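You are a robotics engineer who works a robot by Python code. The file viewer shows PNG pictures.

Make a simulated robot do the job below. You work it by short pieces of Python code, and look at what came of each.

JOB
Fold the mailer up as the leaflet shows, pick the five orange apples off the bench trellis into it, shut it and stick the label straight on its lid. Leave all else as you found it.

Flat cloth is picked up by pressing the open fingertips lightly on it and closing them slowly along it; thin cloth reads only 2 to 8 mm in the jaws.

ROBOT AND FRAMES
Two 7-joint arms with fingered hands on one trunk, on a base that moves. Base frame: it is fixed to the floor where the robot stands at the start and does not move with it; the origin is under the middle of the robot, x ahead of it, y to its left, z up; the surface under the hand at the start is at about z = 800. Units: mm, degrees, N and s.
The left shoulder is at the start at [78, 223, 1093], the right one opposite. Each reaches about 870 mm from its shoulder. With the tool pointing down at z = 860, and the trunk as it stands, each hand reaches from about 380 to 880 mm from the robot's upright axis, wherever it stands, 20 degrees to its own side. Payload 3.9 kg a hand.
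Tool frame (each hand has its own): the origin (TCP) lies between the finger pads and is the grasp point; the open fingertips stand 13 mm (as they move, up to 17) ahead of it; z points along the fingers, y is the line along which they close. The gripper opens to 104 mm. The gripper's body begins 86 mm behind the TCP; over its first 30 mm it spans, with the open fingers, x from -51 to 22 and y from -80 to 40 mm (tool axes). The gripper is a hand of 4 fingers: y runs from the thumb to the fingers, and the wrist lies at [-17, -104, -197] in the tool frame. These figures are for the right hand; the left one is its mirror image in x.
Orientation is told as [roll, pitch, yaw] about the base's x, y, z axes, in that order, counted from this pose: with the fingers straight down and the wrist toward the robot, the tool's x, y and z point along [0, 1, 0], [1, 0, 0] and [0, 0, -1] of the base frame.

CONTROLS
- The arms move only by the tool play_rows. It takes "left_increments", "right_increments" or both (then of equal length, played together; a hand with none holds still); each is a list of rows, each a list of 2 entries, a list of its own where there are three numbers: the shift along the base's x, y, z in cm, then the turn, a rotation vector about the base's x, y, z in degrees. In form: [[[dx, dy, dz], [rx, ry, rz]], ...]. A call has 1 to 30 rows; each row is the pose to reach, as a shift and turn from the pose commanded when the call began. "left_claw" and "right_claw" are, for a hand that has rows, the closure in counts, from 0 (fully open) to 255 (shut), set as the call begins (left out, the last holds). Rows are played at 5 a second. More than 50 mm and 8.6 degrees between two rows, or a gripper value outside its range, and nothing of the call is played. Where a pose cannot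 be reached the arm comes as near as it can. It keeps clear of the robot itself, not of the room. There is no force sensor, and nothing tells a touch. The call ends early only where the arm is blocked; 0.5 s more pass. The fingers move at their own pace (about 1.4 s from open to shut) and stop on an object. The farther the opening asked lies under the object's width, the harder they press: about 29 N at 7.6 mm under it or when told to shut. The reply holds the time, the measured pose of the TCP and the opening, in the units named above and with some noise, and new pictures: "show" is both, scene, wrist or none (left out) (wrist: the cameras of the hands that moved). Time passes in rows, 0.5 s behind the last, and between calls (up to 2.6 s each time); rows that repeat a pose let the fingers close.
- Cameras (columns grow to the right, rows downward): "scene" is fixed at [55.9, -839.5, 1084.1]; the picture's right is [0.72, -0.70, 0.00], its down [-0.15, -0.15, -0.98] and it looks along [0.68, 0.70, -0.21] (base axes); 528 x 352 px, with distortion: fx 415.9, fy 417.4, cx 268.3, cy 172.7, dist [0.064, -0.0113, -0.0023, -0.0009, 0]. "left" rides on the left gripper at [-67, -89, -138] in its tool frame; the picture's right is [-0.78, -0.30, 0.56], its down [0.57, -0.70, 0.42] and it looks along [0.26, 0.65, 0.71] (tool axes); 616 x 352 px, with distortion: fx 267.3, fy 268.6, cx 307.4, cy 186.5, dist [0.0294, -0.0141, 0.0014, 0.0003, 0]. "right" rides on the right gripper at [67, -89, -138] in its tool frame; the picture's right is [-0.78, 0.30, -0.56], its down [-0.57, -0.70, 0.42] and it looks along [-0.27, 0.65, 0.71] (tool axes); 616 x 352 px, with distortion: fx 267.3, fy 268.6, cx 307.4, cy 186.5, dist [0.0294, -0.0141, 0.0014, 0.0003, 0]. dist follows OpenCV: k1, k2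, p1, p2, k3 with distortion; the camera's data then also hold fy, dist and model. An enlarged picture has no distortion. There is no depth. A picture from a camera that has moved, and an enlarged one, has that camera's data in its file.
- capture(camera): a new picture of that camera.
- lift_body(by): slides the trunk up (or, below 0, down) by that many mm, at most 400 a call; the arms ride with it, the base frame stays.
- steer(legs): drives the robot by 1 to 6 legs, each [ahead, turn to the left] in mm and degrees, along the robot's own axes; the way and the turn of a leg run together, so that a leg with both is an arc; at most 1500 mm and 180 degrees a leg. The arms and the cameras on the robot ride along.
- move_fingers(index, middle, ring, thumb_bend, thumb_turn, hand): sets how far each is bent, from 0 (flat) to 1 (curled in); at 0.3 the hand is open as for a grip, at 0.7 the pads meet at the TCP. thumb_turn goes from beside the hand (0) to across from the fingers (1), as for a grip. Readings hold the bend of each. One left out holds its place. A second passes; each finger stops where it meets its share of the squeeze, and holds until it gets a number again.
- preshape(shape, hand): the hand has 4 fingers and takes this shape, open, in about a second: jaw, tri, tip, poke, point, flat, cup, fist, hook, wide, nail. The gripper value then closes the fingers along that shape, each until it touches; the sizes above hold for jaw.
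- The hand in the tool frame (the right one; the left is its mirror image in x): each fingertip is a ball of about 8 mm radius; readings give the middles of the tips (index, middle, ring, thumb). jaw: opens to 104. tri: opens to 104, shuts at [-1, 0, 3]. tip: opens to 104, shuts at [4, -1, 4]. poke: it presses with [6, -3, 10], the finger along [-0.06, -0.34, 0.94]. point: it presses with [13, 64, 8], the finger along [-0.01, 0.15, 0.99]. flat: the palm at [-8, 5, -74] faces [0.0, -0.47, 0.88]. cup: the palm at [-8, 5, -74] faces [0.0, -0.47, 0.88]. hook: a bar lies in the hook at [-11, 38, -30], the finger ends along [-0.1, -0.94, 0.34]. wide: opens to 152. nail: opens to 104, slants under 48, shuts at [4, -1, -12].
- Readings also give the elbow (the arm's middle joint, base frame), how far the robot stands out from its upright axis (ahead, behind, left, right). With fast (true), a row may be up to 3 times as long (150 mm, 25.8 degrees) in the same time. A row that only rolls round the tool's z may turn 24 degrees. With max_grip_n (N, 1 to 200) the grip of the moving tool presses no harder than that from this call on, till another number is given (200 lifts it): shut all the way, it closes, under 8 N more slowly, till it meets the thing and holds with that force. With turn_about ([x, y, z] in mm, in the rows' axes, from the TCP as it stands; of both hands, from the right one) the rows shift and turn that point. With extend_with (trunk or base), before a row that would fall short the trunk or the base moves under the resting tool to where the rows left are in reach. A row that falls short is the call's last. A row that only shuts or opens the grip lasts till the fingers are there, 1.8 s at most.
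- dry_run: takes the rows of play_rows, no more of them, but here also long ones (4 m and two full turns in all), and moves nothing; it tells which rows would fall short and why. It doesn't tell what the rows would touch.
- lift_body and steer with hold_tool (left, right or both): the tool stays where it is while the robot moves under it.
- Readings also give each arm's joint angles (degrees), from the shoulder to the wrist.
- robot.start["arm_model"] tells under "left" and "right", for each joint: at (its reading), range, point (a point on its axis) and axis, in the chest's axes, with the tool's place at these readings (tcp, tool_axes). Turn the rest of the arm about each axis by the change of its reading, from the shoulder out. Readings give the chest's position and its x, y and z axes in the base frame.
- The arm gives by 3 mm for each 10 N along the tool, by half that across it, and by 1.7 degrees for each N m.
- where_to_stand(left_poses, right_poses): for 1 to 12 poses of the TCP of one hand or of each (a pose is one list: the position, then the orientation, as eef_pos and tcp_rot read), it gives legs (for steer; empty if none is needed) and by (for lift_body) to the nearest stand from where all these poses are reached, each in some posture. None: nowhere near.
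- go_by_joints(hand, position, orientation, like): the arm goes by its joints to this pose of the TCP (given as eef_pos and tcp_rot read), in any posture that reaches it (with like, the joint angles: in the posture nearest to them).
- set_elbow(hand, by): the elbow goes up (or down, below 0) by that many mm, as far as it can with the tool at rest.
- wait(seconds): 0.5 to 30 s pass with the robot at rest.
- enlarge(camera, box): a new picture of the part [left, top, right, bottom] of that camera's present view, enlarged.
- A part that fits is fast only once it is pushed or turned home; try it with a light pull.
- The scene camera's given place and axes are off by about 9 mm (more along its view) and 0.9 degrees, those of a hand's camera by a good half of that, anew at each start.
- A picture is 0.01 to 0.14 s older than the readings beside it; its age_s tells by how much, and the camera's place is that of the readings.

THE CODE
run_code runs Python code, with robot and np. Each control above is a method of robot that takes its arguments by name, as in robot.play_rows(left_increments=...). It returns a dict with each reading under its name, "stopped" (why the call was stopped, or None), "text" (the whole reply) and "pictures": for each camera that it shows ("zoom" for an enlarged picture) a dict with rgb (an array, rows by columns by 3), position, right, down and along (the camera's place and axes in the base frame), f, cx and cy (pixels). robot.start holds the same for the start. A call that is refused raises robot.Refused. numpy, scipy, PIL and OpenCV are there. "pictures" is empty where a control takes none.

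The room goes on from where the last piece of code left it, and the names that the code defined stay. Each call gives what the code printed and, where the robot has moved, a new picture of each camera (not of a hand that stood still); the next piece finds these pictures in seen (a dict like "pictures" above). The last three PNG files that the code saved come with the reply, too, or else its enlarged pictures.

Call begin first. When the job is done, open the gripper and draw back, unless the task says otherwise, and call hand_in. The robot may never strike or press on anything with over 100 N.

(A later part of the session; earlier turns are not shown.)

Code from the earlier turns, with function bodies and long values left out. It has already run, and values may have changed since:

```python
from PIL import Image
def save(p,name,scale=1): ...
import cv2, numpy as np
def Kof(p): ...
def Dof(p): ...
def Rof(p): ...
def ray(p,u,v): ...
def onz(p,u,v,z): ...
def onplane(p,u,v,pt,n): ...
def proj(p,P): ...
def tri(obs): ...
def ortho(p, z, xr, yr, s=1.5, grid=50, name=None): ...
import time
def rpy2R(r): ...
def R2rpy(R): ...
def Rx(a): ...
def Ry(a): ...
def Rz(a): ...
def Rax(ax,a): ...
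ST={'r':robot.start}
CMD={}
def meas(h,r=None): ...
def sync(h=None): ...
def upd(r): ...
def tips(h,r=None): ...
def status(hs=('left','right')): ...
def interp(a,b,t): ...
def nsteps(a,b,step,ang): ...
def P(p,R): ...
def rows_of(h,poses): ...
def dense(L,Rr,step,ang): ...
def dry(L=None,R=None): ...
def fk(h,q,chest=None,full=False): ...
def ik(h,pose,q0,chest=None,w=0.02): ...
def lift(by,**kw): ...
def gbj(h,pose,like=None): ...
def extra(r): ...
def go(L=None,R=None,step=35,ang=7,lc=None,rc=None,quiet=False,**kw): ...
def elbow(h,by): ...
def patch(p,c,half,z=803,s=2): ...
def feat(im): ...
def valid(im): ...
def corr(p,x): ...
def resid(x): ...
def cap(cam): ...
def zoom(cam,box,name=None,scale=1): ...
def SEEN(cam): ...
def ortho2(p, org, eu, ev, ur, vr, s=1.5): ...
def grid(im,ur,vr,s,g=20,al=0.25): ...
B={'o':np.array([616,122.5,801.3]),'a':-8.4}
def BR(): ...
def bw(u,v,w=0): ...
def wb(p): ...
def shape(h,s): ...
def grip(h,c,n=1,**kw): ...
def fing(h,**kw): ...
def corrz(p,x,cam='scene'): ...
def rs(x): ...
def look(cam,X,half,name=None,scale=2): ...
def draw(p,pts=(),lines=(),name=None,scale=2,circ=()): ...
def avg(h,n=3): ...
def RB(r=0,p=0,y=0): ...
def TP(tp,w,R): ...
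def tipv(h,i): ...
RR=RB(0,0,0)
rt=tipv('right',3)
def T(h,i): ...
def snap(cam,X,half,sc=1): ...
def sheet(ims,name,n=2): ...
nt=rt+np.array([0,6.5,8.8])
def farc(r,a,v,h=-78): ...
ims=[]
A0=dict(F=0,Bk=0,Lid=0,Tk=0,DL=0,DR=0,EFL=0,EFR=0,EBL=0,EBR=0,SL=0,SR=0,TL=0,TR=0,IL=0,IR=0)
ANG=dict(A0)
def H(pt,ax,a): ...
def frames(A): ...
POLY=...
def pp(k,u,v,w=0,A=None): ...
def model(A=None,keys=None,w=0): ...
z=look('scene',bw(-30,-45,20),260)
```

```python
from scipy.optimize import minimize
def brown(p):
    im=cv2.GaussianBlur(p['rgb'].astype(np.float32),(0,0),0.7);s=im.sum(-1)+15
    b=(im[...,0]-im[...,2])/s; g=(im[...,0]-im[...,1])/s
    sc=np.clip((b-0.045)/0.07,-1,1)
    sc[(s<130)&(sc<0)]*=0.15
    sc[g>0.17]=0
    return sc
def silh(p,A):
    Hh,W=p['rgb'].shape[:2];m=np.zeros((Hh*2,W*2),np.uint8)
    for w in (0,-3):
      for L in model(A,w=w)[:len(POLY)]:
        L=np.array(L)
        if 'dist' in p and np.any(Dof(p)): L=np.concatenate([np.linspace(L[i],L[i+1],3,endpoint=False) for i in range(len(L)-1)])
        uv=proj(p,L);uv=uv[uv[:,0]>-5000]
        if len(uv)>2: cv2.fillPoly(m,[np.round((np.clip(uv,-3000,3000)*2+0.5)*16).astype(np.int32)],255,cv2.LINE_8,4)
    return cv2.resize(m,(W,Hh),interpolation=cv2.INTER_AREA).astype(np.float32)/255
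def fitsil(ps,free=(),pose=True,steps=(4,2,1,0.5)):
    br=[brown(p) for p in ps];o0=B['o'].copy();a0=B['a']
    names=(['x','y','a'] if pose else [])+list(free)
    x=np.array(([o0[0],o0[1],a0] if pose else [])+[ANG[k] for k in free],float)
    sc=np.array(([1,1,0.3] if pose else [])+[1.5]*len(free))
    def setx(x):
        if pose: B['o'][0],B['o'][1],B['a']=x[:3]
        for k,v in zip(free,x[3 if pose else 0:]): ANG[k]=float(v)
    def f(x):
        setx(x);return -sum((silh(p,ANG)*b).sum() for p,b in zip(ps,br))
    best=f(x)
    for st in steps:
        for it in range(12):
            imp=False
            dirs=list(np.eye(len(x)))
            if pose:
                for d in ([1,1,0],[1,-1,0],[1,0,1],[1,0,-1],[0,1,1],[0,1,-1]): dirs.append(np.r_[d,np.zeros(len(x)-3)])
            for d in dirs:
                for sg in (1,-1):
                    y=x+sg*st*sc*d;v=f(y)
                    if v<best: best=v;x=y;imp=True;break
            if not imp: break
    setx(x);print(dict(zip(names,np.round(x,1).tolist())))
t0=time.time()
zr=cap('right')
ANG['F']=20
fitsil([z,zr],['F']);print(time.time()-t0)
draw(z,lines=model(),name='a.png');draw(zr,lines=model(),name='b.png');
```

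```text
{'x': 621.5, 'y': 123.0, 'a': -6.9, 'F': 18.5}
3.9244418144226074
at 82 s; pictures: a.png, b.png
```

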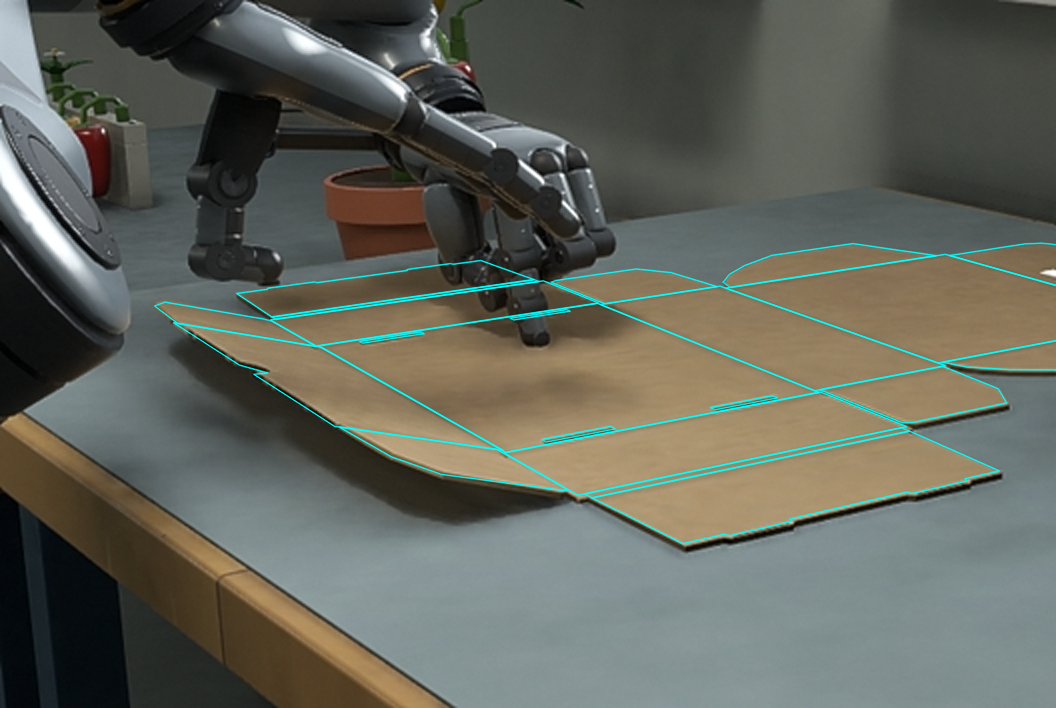

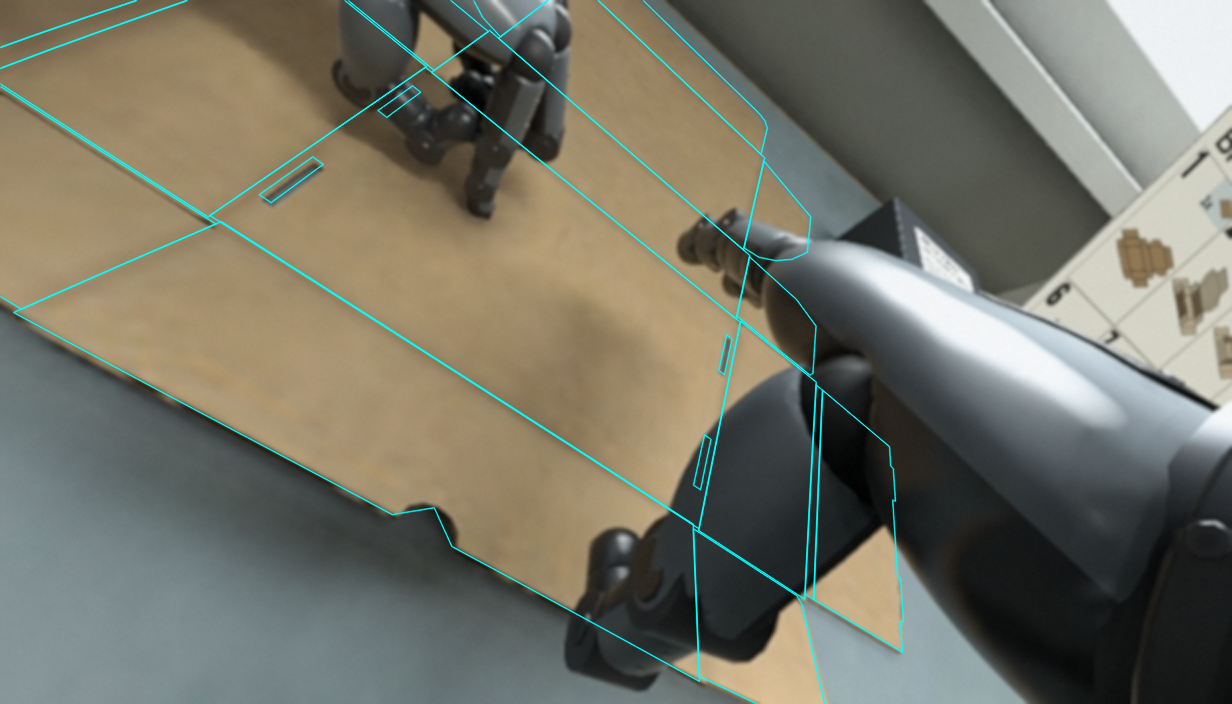

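```python
def nudge(h,d,**kw):
    p,R=CMD[h];ps=(p+BR()@np.array(d,float),R)
    return go(**{('L' if h=='left' else 'R'):ps},**kw)
nudge('left',[0,0,-3]);print(T('left',0),tipv('left',0))
RR=RB(0,0,0)
def fball(r,a,v,off=9.5):
    a=np.radians(a);return bw(-81-r*np.cos(a)-off*np.sin(a),v,-1.5+r*np.sin(a)-off*np.cos(a))
go(R=[TP(rt,bw(-180,-40,70),RR),TP(rt,bw(-180,-40,11),RR),TP(rt,bw(-152,-40,10),RR)],quiet=True,step=15)
ims=[]
for aa in [range(20,61,5),range(65,91,5),range(95,116,5)]:
    go(R=[TP(rt,fball(68,a,-40),RR) for a in aa],quiet=True,step=8); print(aa[-1],T('left',0),T('right',3),wb(CMD['right'][0]+RR@rt),tipv('right',3))
    ANG['F']=aa[-1]
    z=look('scene',bw(-50,-45,30),220);ims.append(draw(z,lines=model(keys=['F','floor','EFR','IR']),scale=1.2))
sheet(ims,'a.png')
```

```text
left pos [645.4 180.5 810.8] rot [  0.5 -25.2 -83.5] err [ 1.5 -1.1  5.3] [-0.1 -0.5  0.1] gap 0.0 poke q [ 46  29 -19  42 102 -80 -91]
t 82.4 chest [-1.2, 0.7, 1201.8] base [1.3, 0.3, 0.0] stopped None
[10.9 55.4  5.8] [-6.9  1.5  4. ]
60 [11.1 54.4  7.1] [-125.8  -41.8   51.2] [-123.2  -40.    52.6] [ -0.2 -32.  -11.7]
90 [13.5 54.4  7.5] [-94.2 -38.9  65.7] [-90.5 -40.   66.5] [  0.3 -33.5 -11.9]
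115 [13.5 54.2  7.5] [-65.5 -39.3  64.1] [-60.9 -40.   64.1] [  0.8 -32.7 -12. ]
at 90 s; pictures: scene, right, a.png
```

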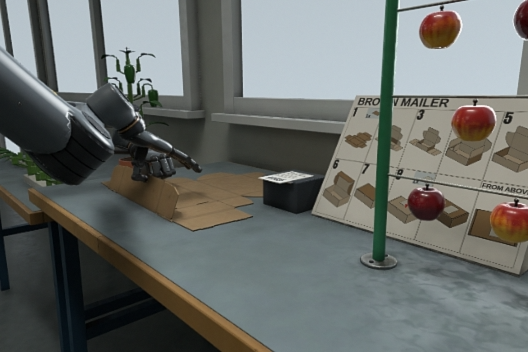

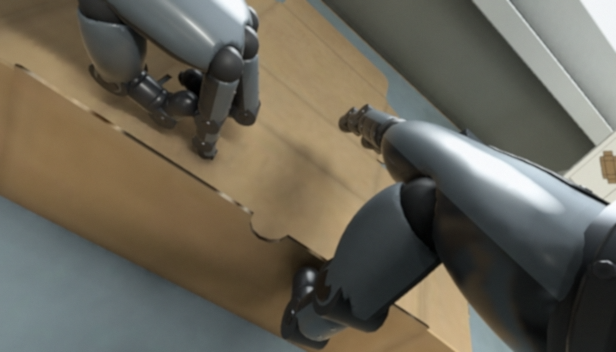

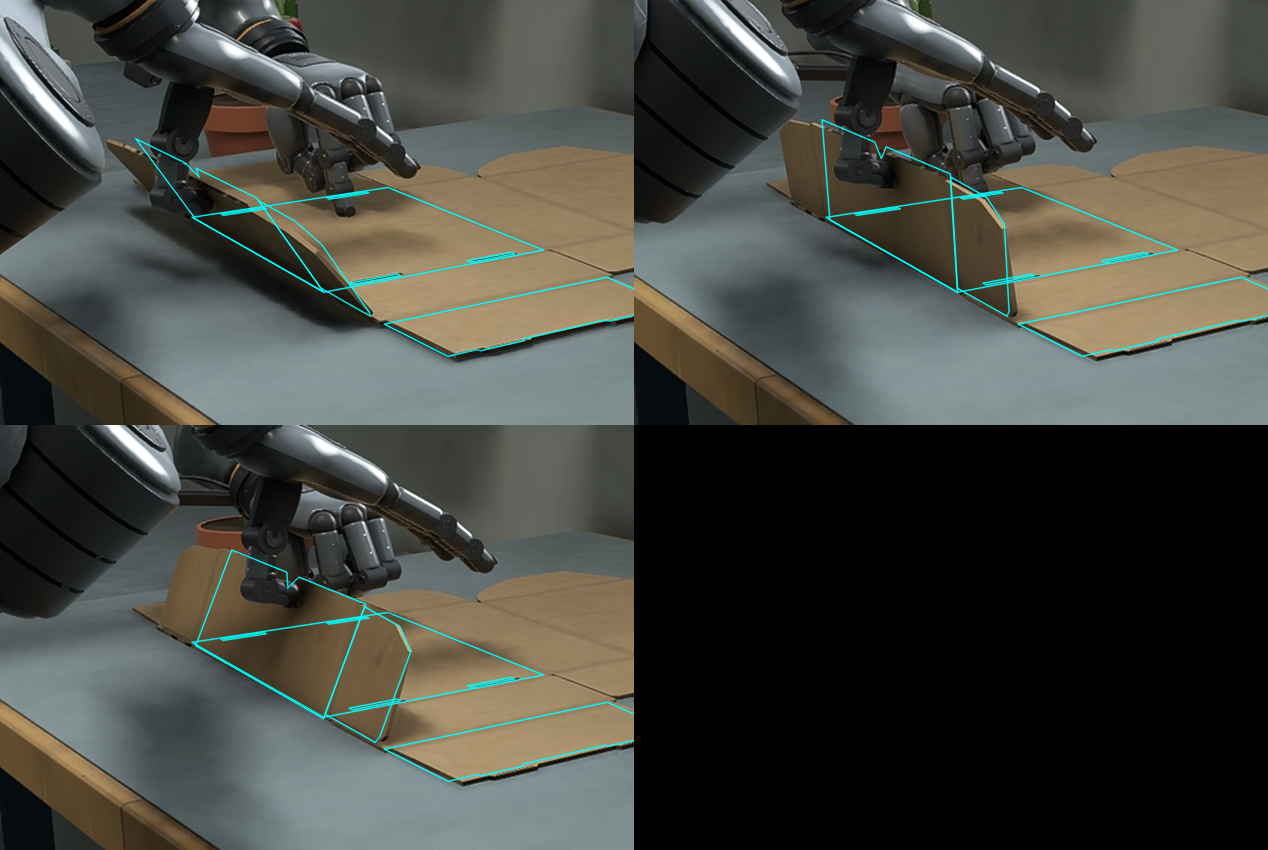

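```python
z=look('scene',bw(0,-45,30),300);zr=cap('right');ANG['F']=111
fitsil([z,zr],['F'])
go(R=[TP(rt,fball(68,a,-40),RR) for a in [105,95,85,75,65]],quiet=True,step=12)
ANG['F']=84
z=look('scene',bw(0,-45,30),300);zr=cap('right')
fitsil([z,zr],['F','EFL','EFR'])
draw(z,lines=model(),name='a.png');draw(zr,lines=model(),name='b.png');
```

```text
{'x': 622.5, 'y': 121.0, 'a': -5.7, 'F': 111.0}
{'x': 621.0, 'y': 122.0, 'a': -5.6, 'F': 69.0, 'EFL': 3.0, 'EFR': 10.5}
at 91 s; pictures: scene, right, a.png, b.png
```

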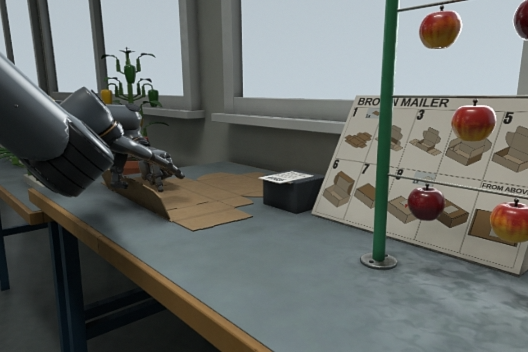

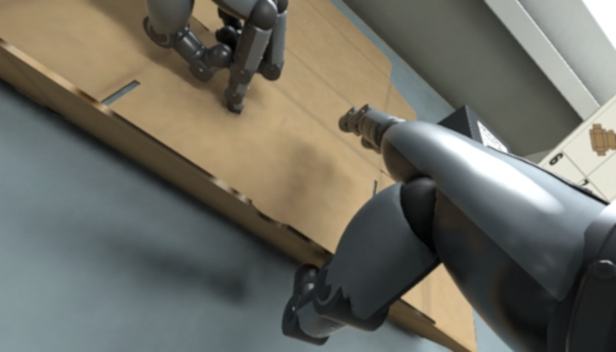

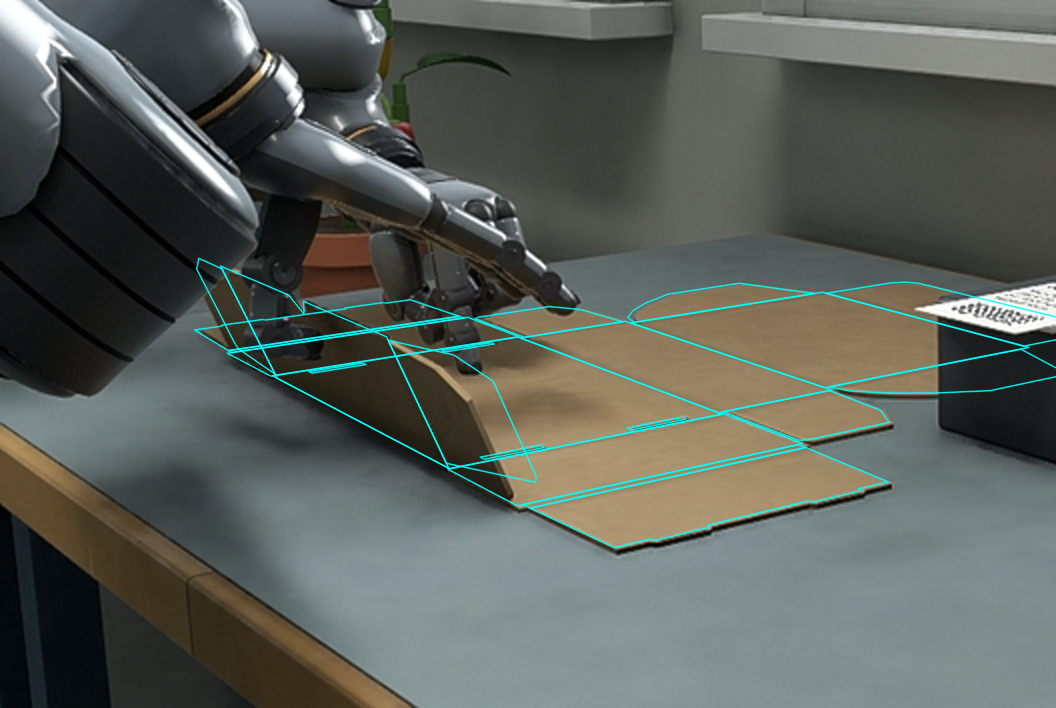

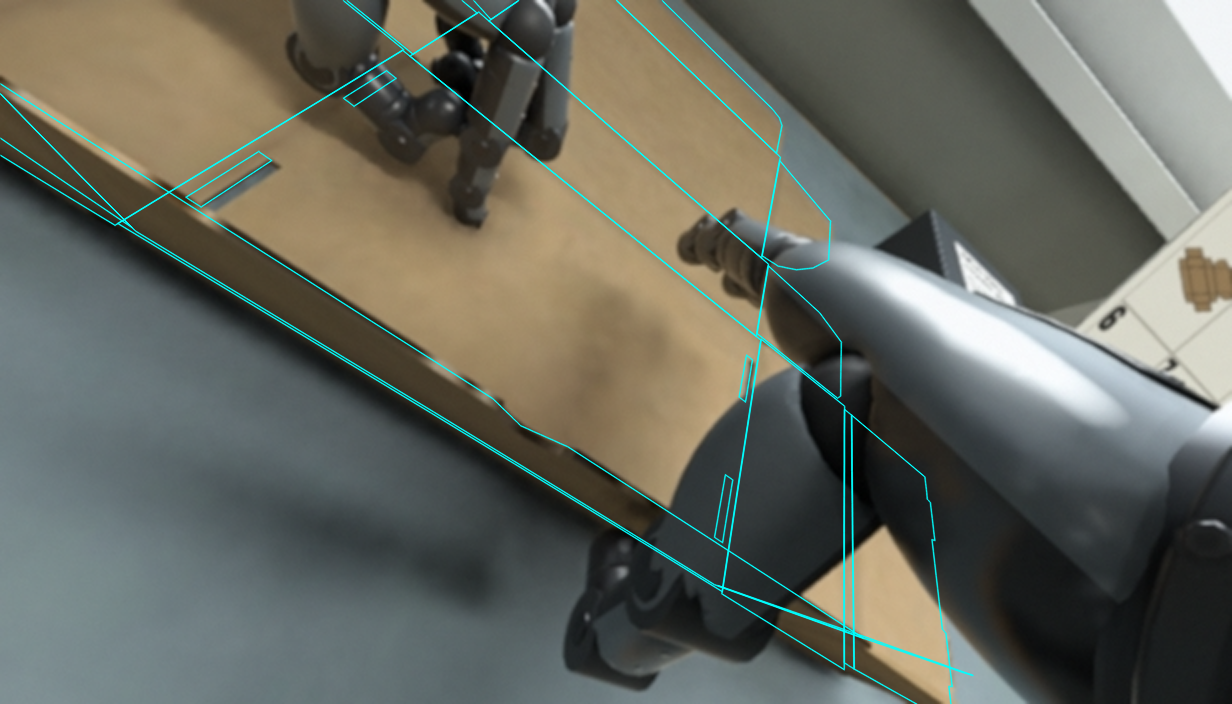

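```python
ANG['EFL']=ANG['EFR']=0
go(R=[TP(rt,fball(68,50,-40),RR)],quiet=True,step=12)
z=look('scene',bw(0,-45,30),300);zr=cap('right');fitsil([z,zr],['F'])
nudge('left',[0,0,25],quiet=True)
RL=RB(0,-10,-90);lt=np.array([-6.7,-3,3.])
go(L=TP(lt,bw(45,60,25),RL),quiet=True);print(tipv('left',0))
go(L=TP(lt,bw(45,60,3),RL),step=6);print(T('left',0),tipv('left',0))
go(R=[TP(rt,fball(66,a,-40),RR) for a in range(60,136,5)],quiet=True,step=8); print(T('left',0),T('right',3),wb(CMD['right'][0]+RR@rt),tipv('right',3))
ANG['F']=132
z=look('scene',bw(0,-45,30),300);zr=cap('right');fitsil([z,zr],['F'])
draw(z,lines=model(),name='a.png');draw(zr,lines=model(),name='b.png');
```

```text
{'x': 619.5, 'y': 122.5, 'a': -5.3, 'F': 69.0}
EXTRA {'left hand out of reach, approached as far as the arm can': 'row 3 (row 3: the arm is stretched; short by 12.0 mm and 7.0 degrees)'}
STOPPED None
left pos [665.  176.8 829.3] rot [  0.3 -15.3 -91. ] err [-11.3   1.7  -1.2] [-5.3 -0.   4.3] gap 0.0 poke q [ 63  23 -22  19  93 -86 -98]
t 93.4 chest [1.9, 0.9, 1200.1] base [1.3, 0.3, 0.0] stopped None
Traceback (most recent call last):
  File "code31", line 7, in <module>
    go(L=TP(lt,bw(45,60,25),RL),quiet=True);print(tipv('left',0))
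    ~~^^^^^^^^^^^^^^^^^^^^^^^^^^^^^^^^^^^^^
  File "code12", line 21, in go
    raise RuntimeError('move ended short')
RuntimeError: move ended short
at 93 s; pictures: scene, right, left, 200_zoom.png
```

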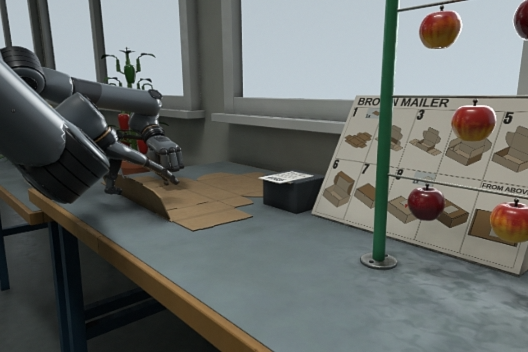

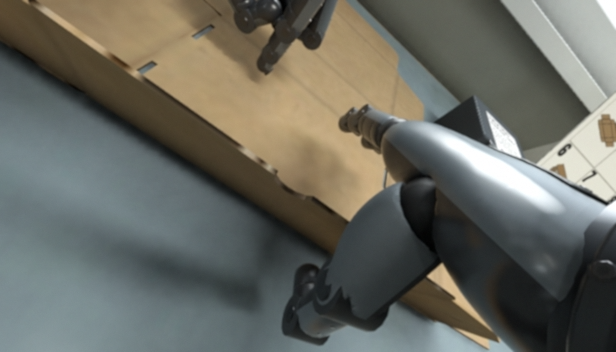

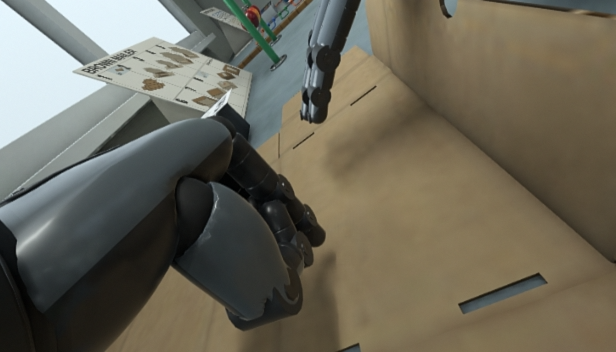

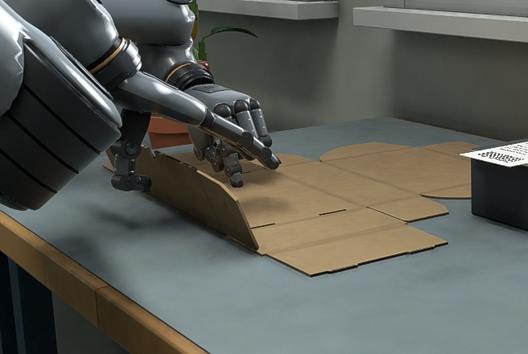

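```python
print(ST['r']['right_elbow'],ST['r']['left_elbow'])
RL=RB(0,-8,-70);lt=np.array([-6.7,-3,3.])
print(dry(L=[TP(lt,bw(42,60,25),RL),TP(lt,bw(42,60,3),RL)])[:200])
go(L=TP(lt,bw(42,60,25),RL),quiet=True);print(tipv('left',0), 'cam',wb(CMD['left'][0]+RL@np.array([-67,-89,-138])))
go(L=TP(lt,bw(42,60,3),RL),step=6);print(T('left',0),tipv('left',0))
```

```text
[268.2, -227.3, 979.7] [358.0, 267.4, 1113.0]
every row is in reach
left fingertips at the last pose, as now bent (base frame): [[667.0, 175.0, 806.0], [682.0, 189.0, 855.0], [699.0, 198.0, 862.0], [665.0, 184.0, 849.0]]
[-7.   0.7  3.6] cam [-50.5 137.8 152.7]
left pos [674.2 175.2 813.5] rot [  0.1  -8.2 -75.5] err [ 0.3 -2.4  5.1] [-0.2 -0.1 -0.2] gap 0.0 poke q [ 46  29 -24  54  84 -72 -69]
t 95.7 chest [-0.8, 0.7, 1198.3] base [1.3, 0.3, 0.0] stopped None
[43.  55.3  7.4] [-7.  -0.8  4. ]
at 96 s; pictures: scene, left
```

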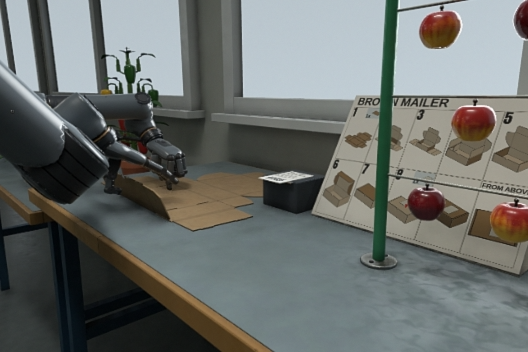

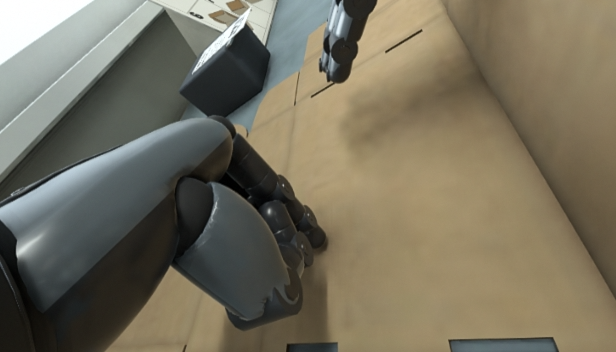

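```python
RR=RB(0,0,0)
go(R=[TP(rt,fball(66,a,-42,10.5),RR) for a in range(60,139,6)],quiet=True,step=9); print(T('left',0),T('right',3),wb(CMD['right'][0]+RR@rt),tipv('right',3))
ANG['F']=132
z=look('scene',bw(0,-45,30),300);zr=cap('right');fitsil([z,zr],['F'])
draw(z,lines=model(),name='a.png')
go(R=[TP(rt,fball(66,a,-42,10.5),RR) for a in range(130,59,-10)],quiet=True,step=12)
ANG['F']=88
z=look('scene',bw(0,-45,30),300);zr=cap('right');fitsil([z,zr],['F'])
draw(z,lines=model(),name='b.png');
```

```text
[43.7 56.2  9. ] [-41.9 -41.6  51.3] [-39.  -42.   50.5] [  0.1 -31.8 -12.8]
{'x': 624.0, 'y': 120.0, 'a': -4.6, 'F': 132.0}
{'x': 626.0, 'y': 121.0, 'a': -5.0, 'F': 86.5}
at 101 s; pictures: scene, right, a.png, b.png
```

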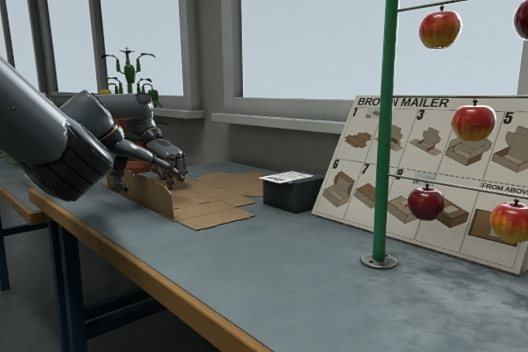

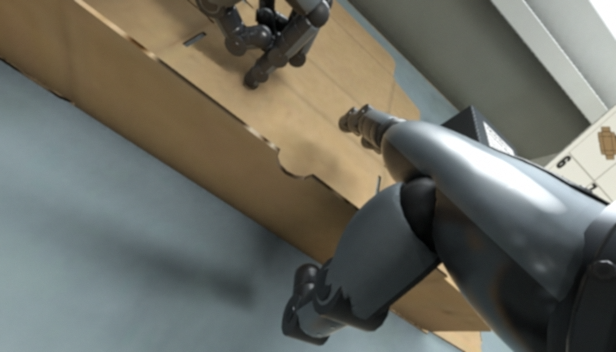

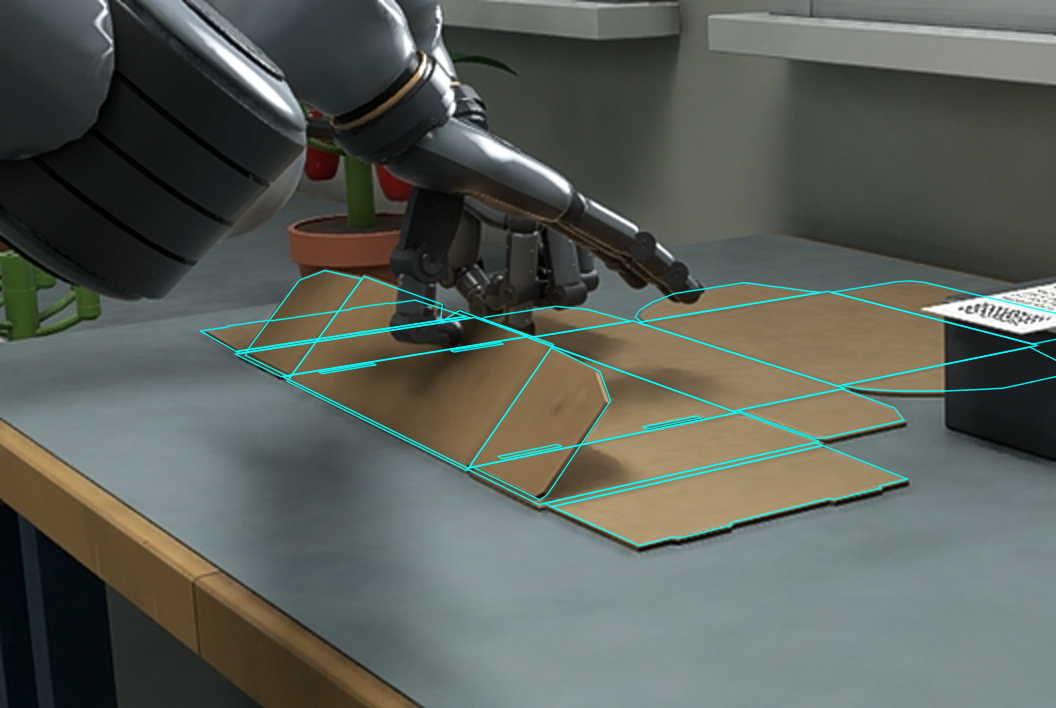

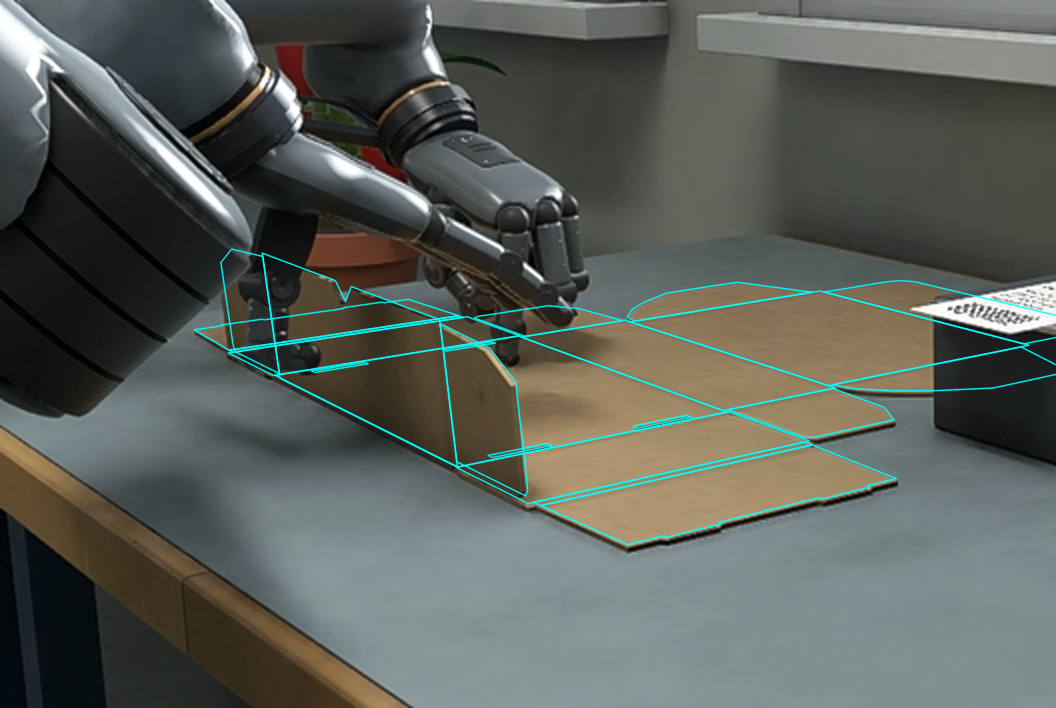

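```python
nudge('left',[0,0,60],quiet=True)
nudge('right',[-10,0,110],quiet=True)
go(L=P([560,300,1000],[0,25,-45]),R=P([520,-150,1000],[0,25,45]))
shape('left','jaw')
zl=cap('left');zr=cap('right');fitsil([zl,zr],['F'])
a=ortho(zl,799,(200,800),(-100,600),1.2);b=ortho(zr,799,(200,800),(-450,250),1.2)
Image.fromarray(a).save('a.png');Image.fromarray(b).save('b.png')
```

```text
left pos [ 557.7  300.2 1002.6] rot [  0.4  25.1 -44.8] err [-2.3  0.2  2.6] [ 0.3 -0.2  0. ] gap 0.0 poke q [  39   56  -21  102   72 -101   -8]
right pos [ 520.9 -152.4 1001.5] rot [ 0.3 24.8 45.4] err [ 0.9 -2.4  1.5] [0.3 0.1 0.3] gap 112.1 fingers q [  46   48  -33  114   69 -102   13]
t 106.2 chest [0.1, -1.1, 1200.0] base [1.3, 0.3, 0.0] stopped None
left jaw [[-12.6, 52.6, 5.4], [11.3, 52.7, 4.9], [34.0, 49.4, 1.8], [-0.5, -57.4, 1.6]] [0.34, 0.35, 0.37, 0.35, 0.98] 92.9
{'x': 626.0, 'y': 116.5, 'a': -4.8, 'F': 95.5}
at 107 s; pictures: scene, right, left, a.png, b.png
```

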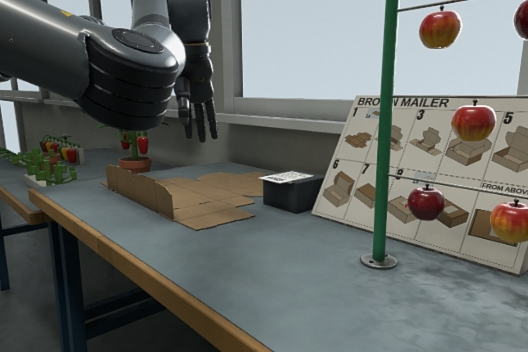

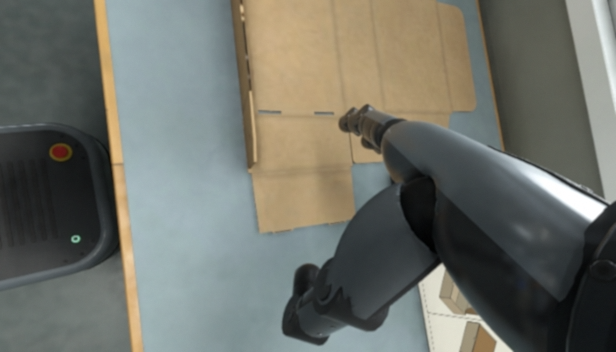

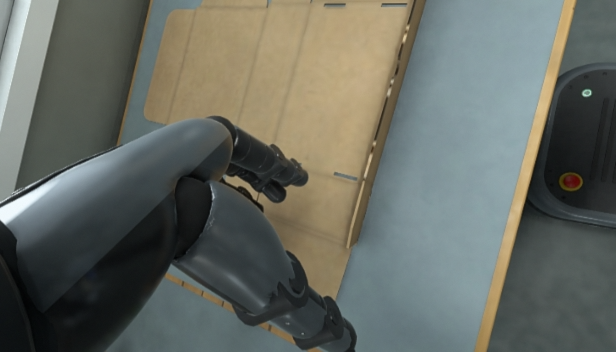

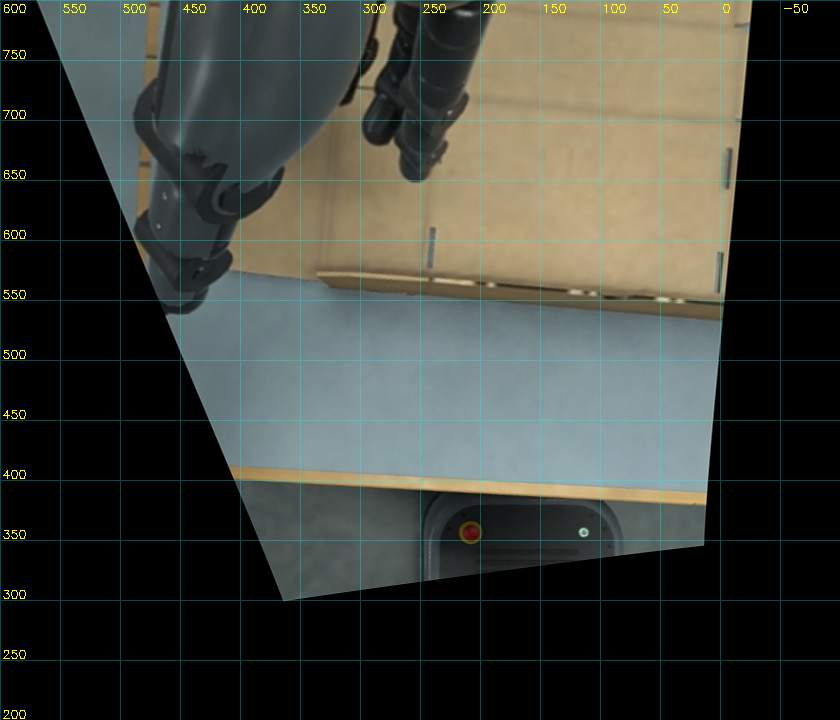

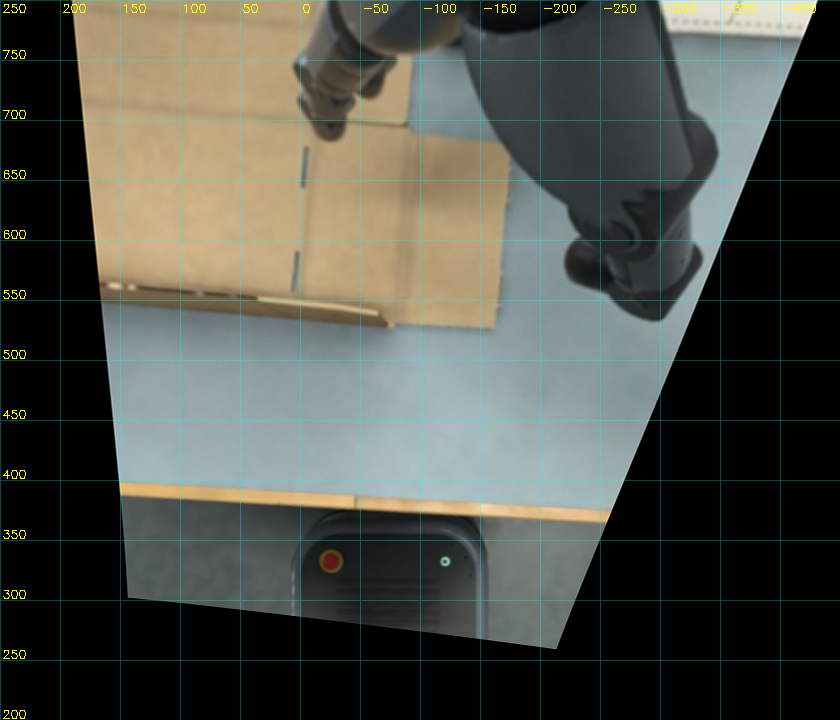

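```python
ANG['F']=86.5
z=look('scene',bw(0,-45,30),300);fitsil([z,zl,zr],[])
def chk(h,pose,bx=None,cz=None,q0=None,by=0):
    c=np.array(ST['r']['chest position'],float);C=np.array(ST['r']['chest axes']).T
    if bx is not None: c[0]=bx;c[1]=by
    if cz is not None: c[2]=cz
    best=None
    for q in ([q0] if q0 is not None else [ST['r'][h+'_joint angles'],[40,40,-25,90,70,-80,0],[40,20,-10,70,40,-90,-50]]):
        s=ik(h,pose,q,(c,C))
        if best is None or s[1]+3*s[2]<best[1]+3*best[2]-0.5: best=s
    pts=fk(h,best[0],(c,C),True)[2]
    return f'q {best[0].round()} e {best[1]:.0f} {best[2]:.0f} elbow {pts[3].round()} wrist {pts[5].round()}'
it=np.array([16.7,95,-24.3])
for bx in [0,60,100]:
  for cz in [1120,1200]:
    print(bx,cz)
    print('  ',chk('right',TP(it,[685,5,850],rpy2R([0,-12,88])),bx,cz))
    print('  ',chk('right',TP(it,[545,20,870],rpy2R([0,-12,88])),bx,cz))
    print('  L',chk('left',P([440,160,865],[0,0,-5]),bx,cz))
    print('  L',chk('left',P([470,160,1010],[0,20,-5]),bx,cz))
```

```text
{'x': 626.0, 'y': 118.5, 'a': -5.0}
0 1120
   q [ 65.  18. -23.  32.  86. -80. -80.] e 0 0 elbow [ 363. -241. 1038.] wrist [ 710. -227.  977.]
   q [ 32.  33. -24.  98.  83. -78. -49.] e 0 0 elbow [ 254. -355.  931.] wrist [ 570. -212.  997.]
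  L q [  2.  30. -26. 143.   9. -97.  36.] e 0 0 elbow [106. 356. 864.] wrist [ 337.  186. 1062.]
  L q [  46.   55.  -23.  130.   72. -114.   60.] e 0 0 elbow [ 274.  423. 1037.] wrist [ 441.  180. 1230.]
0 1200
   q [ 65.  14. -28.  21.  91. -73. -90.] e 13 2 elbow [ 361. -222. 1109.] wrist [ 690. -226.  983.]
   q [ 30.  31. -28.  90.  82. -72. -58.] e 0 0 elbow [ 243. -344.  995.] wrist [ 570. -212.  997.]
  L q [ -4.  38. -33. 136.   5. -80.  43.] e 0 0 elbow [ 73. 389. 962.] wrist [ 337.  186. 1062.]
  L q [  32.   45.  -24.  131.   53. -113.   53.] e 0 0 elbow [ 243.  401. 1042.] wrist [ 441.  179. 1230.]
60 1120
   q [ 45.  27. -24.  70.  85. -80. -63.] e 0 0 elbow [ 368. -311.  963.] wrist [ 710. -227.  977.]
   q [ 23.  38. -23. 113.  82. -77. -43.] e 0 0 elbow [ 271. -381.  917.] wrist [ 570. -212.  997.]
  L q [-18. -22. -29. 143. -30. -95.  -9.] e 12 2 elbow [ 81. 100. 861.] wrist [ 352.  177. 1060.]
  L q [  41.   60.  -18.  142.   79. -114.   67.] e 0 0 elbow [ 307.  447. 1043.] wrist [ 441.  180. 1230.]
60 1200
   q [ 45.  22. -26.  58.  84. -75. -73.] e 0 0 elbow [ 367. -289. 1032.] wrist [ 710. -227.  977.]
   q [ 20.  36. -29. 105.  80. -70. -52.] e 0 0 elbow [ 257. -374.  984.] wrist [ 570. -212.  997.]
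  L q [-22.  21. -31. 143. -10. -80.  26.] e 0 0 elbow [ 38. 308. 937.] wrist [ 337.  186. 1061.]
  L q [  26.   50.  -22.  143.   57. -114.   59.] e 2 0 elbow [ 274.  425. 1044.] wrist [ 443.  179. 1230.]
100 1120
   q [ 38.  31. -24.  84.  84. -79. -57.] e 0 0 elbow [ 377. -337.  941.] wrist [ 710. -227.  977.]
   q [ 17.  40. -23. 121.  81. -75. -40.] e 0 0 elbow [ 281. -396.  912.] wrist [ 570. -212.  997.]
  L q [-25. -22. -37. 143. -37. -94.  -8.] e 35 5 elbow [ 93.  95. 870.] wrist [ 376.  156. 1056.]
  L q [  43.   63.  -17.  143.   87. -114.   70.] e 23 3 elbow [ 347.  453. 1060.] wrist [ 476.  177. 1239.]
100 1200
   q [ 36.  27. -27.  74.  83. -74. -66.] e 0 0 elbow [ 371. -320. 1007.] wrist [ 710. -227.  977.]
   q [ 14.  40. -29. 114.  78. -68. -49.] e 0 0 elbow [ 267. -392.  983.] wrist [ 570. -212.  997.]
  L q [-46. -22. -35. 143. -27. -72. -14.] e 7 1 elbow [ 20.  83. 989.] wrist [ 344.  180. 1058.]
  L q [  28.   52.  -23.  143.   62. -114.   62.] e 30 4 elbow [ 317.  431. 1054.] wrist [ 486.  176. 1229.]
at 107 s; pictures: 226_zoom.png
```

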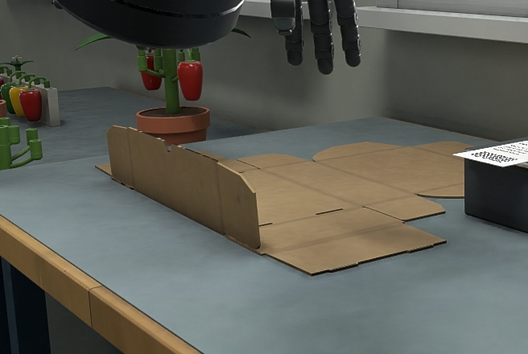

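```python
def steer(legs,**kw):
    r=upd(robot.steer(legs=legs,**kw));print(extra(r));sync();status()
steer([[40,0]])
lift(-30)
fing('right',thumb_bend=1.0,thumb_turn=0.85)
grip('left',120,2,max_grip_n=15)
RL=RB(0,3,0)
go(L=P(bw(-84,38,130),RL),R=P([560,-200,960],[0,0,70]))
go(L=P(bw(-84,38,60),RL),step=20)
print(ST['r']['right_fingertips'])
z=look('scene',bw(-60,38,60),150);draw(z,lines=model(keys=['F']),circ=tips('left'),name='a.png');
```

```text
{}
left pos [ 598.1  300.7 1001.2] rot [  0.2  25.2 -44.8] err [0. 0. 0.] [0. 0. 0.] gap 94.6 jaw q [  39   56  -21  102   72 -101   -8]
right pos [ 560.1 -151.1 1001.6] rot [ 0.1 25.  45.1] err [0. 0. 0.] [0. 0. 0.] gap 112.1 fingers q [  46   48  -33  114   69 -102   13]
t 108.7 chest [40.3, 0.2, 1200.2] base [41.0, -2.3, 0.0] stopped None
left pos [597.8 301.2 972.8] rot [  0.3  25.1 -44.8] err [0. 0. 0.] [0. 0. 0.] gap 94.6 jaw q [  39   56  -21  102   72 -101   -9]
right pos [ 559.2 -151.6  971.8] rot [ 0.1 24.8 45.1] err [0. 0. 0.] [0. 0. 0.] gap 112.1 fingers q [  46   48  -33  114   69 -102   13]
t 110.2 chest [38.7, -0.6, 1171.6] base [40.8, -2.3, 0.0] stopped None
right [[16.7, 95.0, -24.3], [-11.5, 105.8, -18.5], [-39.5, 97.0, -24.0], [17.8, 32.9, -32.1]] [0.0, 0.0, 0.0, 0.98, 0.88] {}
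left 120 [[-11.1, 35.2, 3.5], [11.1, 34.7, 3.5], [32.8, 36.3, -0.3], [0.2, -35.6, 3.0]] [0.49, 0.49, 0.49, 0.49, 1.0] 54.2 {}
left pos [545.6 162.1 930.9] rot [-0.2  2.9 -5. ] err [ 0.  -1.5 -1.1] [-0.2 -0.1 -0. ] gap 54.6 jaw q [ 21  48 -30 133  30 -91  50]
right pos [ 559.8 -199.6  959.7] rot [-0.1  0.  69.9] err [-0.2  0.4 -0.3] [-0.  -0.1 -0.1] gap 46.2 fingers q [ 24  54 -12 118  84 -84 -26]
t 116.0 chest [40.6, 0.3, 1172.7] base [40.8, -2.3, 0.0] stopped None
left pos [544.7 162.5 862.6] rot [-0.1  2.9 -5. ] err [-0.9 -1.1  0.6] [-0.1 -0.1 -0. ] gap 54.6 jaw q [ 15  47 -35 128  22 -82  50]
t 117.3 chest [40.5, 0.1, 1172.7] base [40.8, -2.3, 0.0] stopped None
[[16.7, 95.0, -24.3], [-11.5, 105.8, -18.5], [-39.5, 97.0, -24.0], [18.5, 33.7, -28.7]]
at 117 s; pictures: scene, right, left, a.png
```

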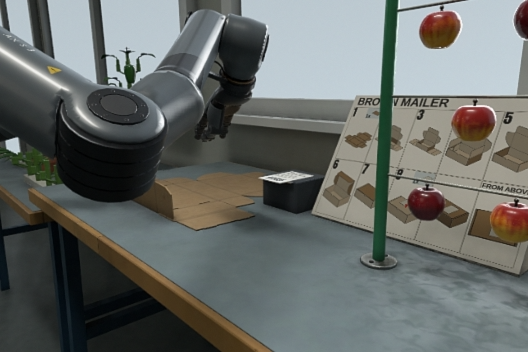

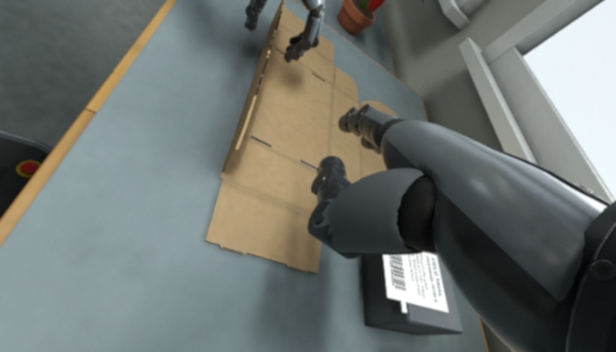

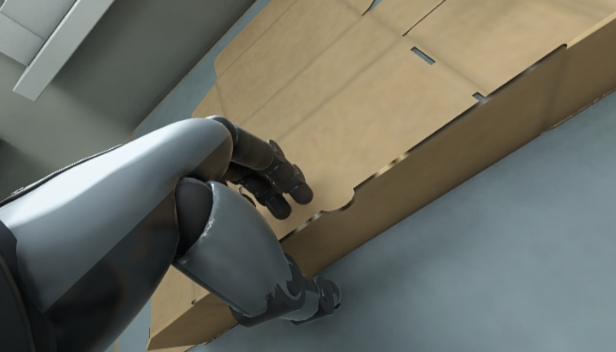

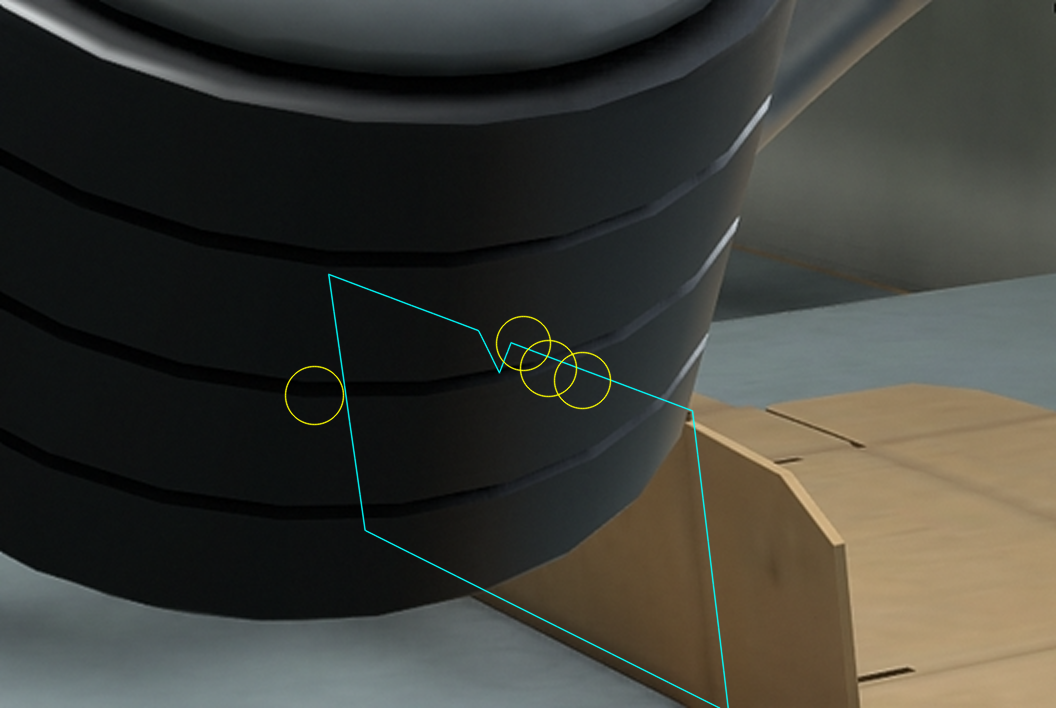

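```python
grip('left',255,3,max_grip_n=15)
pg,Rg=CMD['left']; rel=(wb(pg),BR().T@Rg)
B['o'][:2]=[527,106];B['a']=0.0
go(L=P(bw(*rel[0])+[0,0,3],BR()@rel[1]),step=15,ang=2)
pg,Rg=CMD['left']
go(L=P(pg+[25,0,135],Ry(22)@Rg),step=15,ang=3)
print(ST['r']['left_fingertips'])
go(R=P([560,-260,930],[0,-10,75]))
z=look('scene',[650,50,870],300);draw(z,name='a.png');
```

```text
left 255 [[-7.2, 6.6, 3.1], [10.1, 6.5, 4.7], [29.7, 5.3, 0.6], [-0.5, -8.2, 3.0]] [0.71, 0.7, 0.71, 0.7, 1.0] 0.0 {}
left pos [441.8 143.8 865.7] rot [0.1 3.  0. ] err [-1.2 -0.2  0.7] [ 0.1  0.  -0. ] gap 0.0 jaw q [  0  43 -40 144   5 -92  56]
t 122.0 chest [38.6, 0.7, 1170.0] base [40.8, -2.3, 0.0] stopped None
left pos [468.9 144.8 996.9] rot [ 0.  25.2 -0.2] err [ 0.9  0.8 -3.1] [ 0.   0.2 -0.2] gap 0.0 jaw q [  37   51  -26  136   66 -116   68]
t 124.7 chest [39.1, -0.6, 1171.9] base [40.8, -2.3, 0.0] stopped None
[[-6.2, 7.1, 2.9], [11.4, 6.0, 4.8], [29.6, 3.8, -0.4], [-0.5, -8.2, 3.0]]
right pos [ 559.7 -260.8  928.8] rot [  0.  -10.1  75.2] err [-0.3 -0.8 -1.2] [ 0.1 -0.   0.2] gap 46.2 fingers q [ 15  53  -1 109  96 -83 -48]
t 125.5 chest [39.0, -0.4, 1171.9] base [40.8, -2.3, 0.0] stopped None
at 125 s; pictures: scene, right, left, a.png
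```

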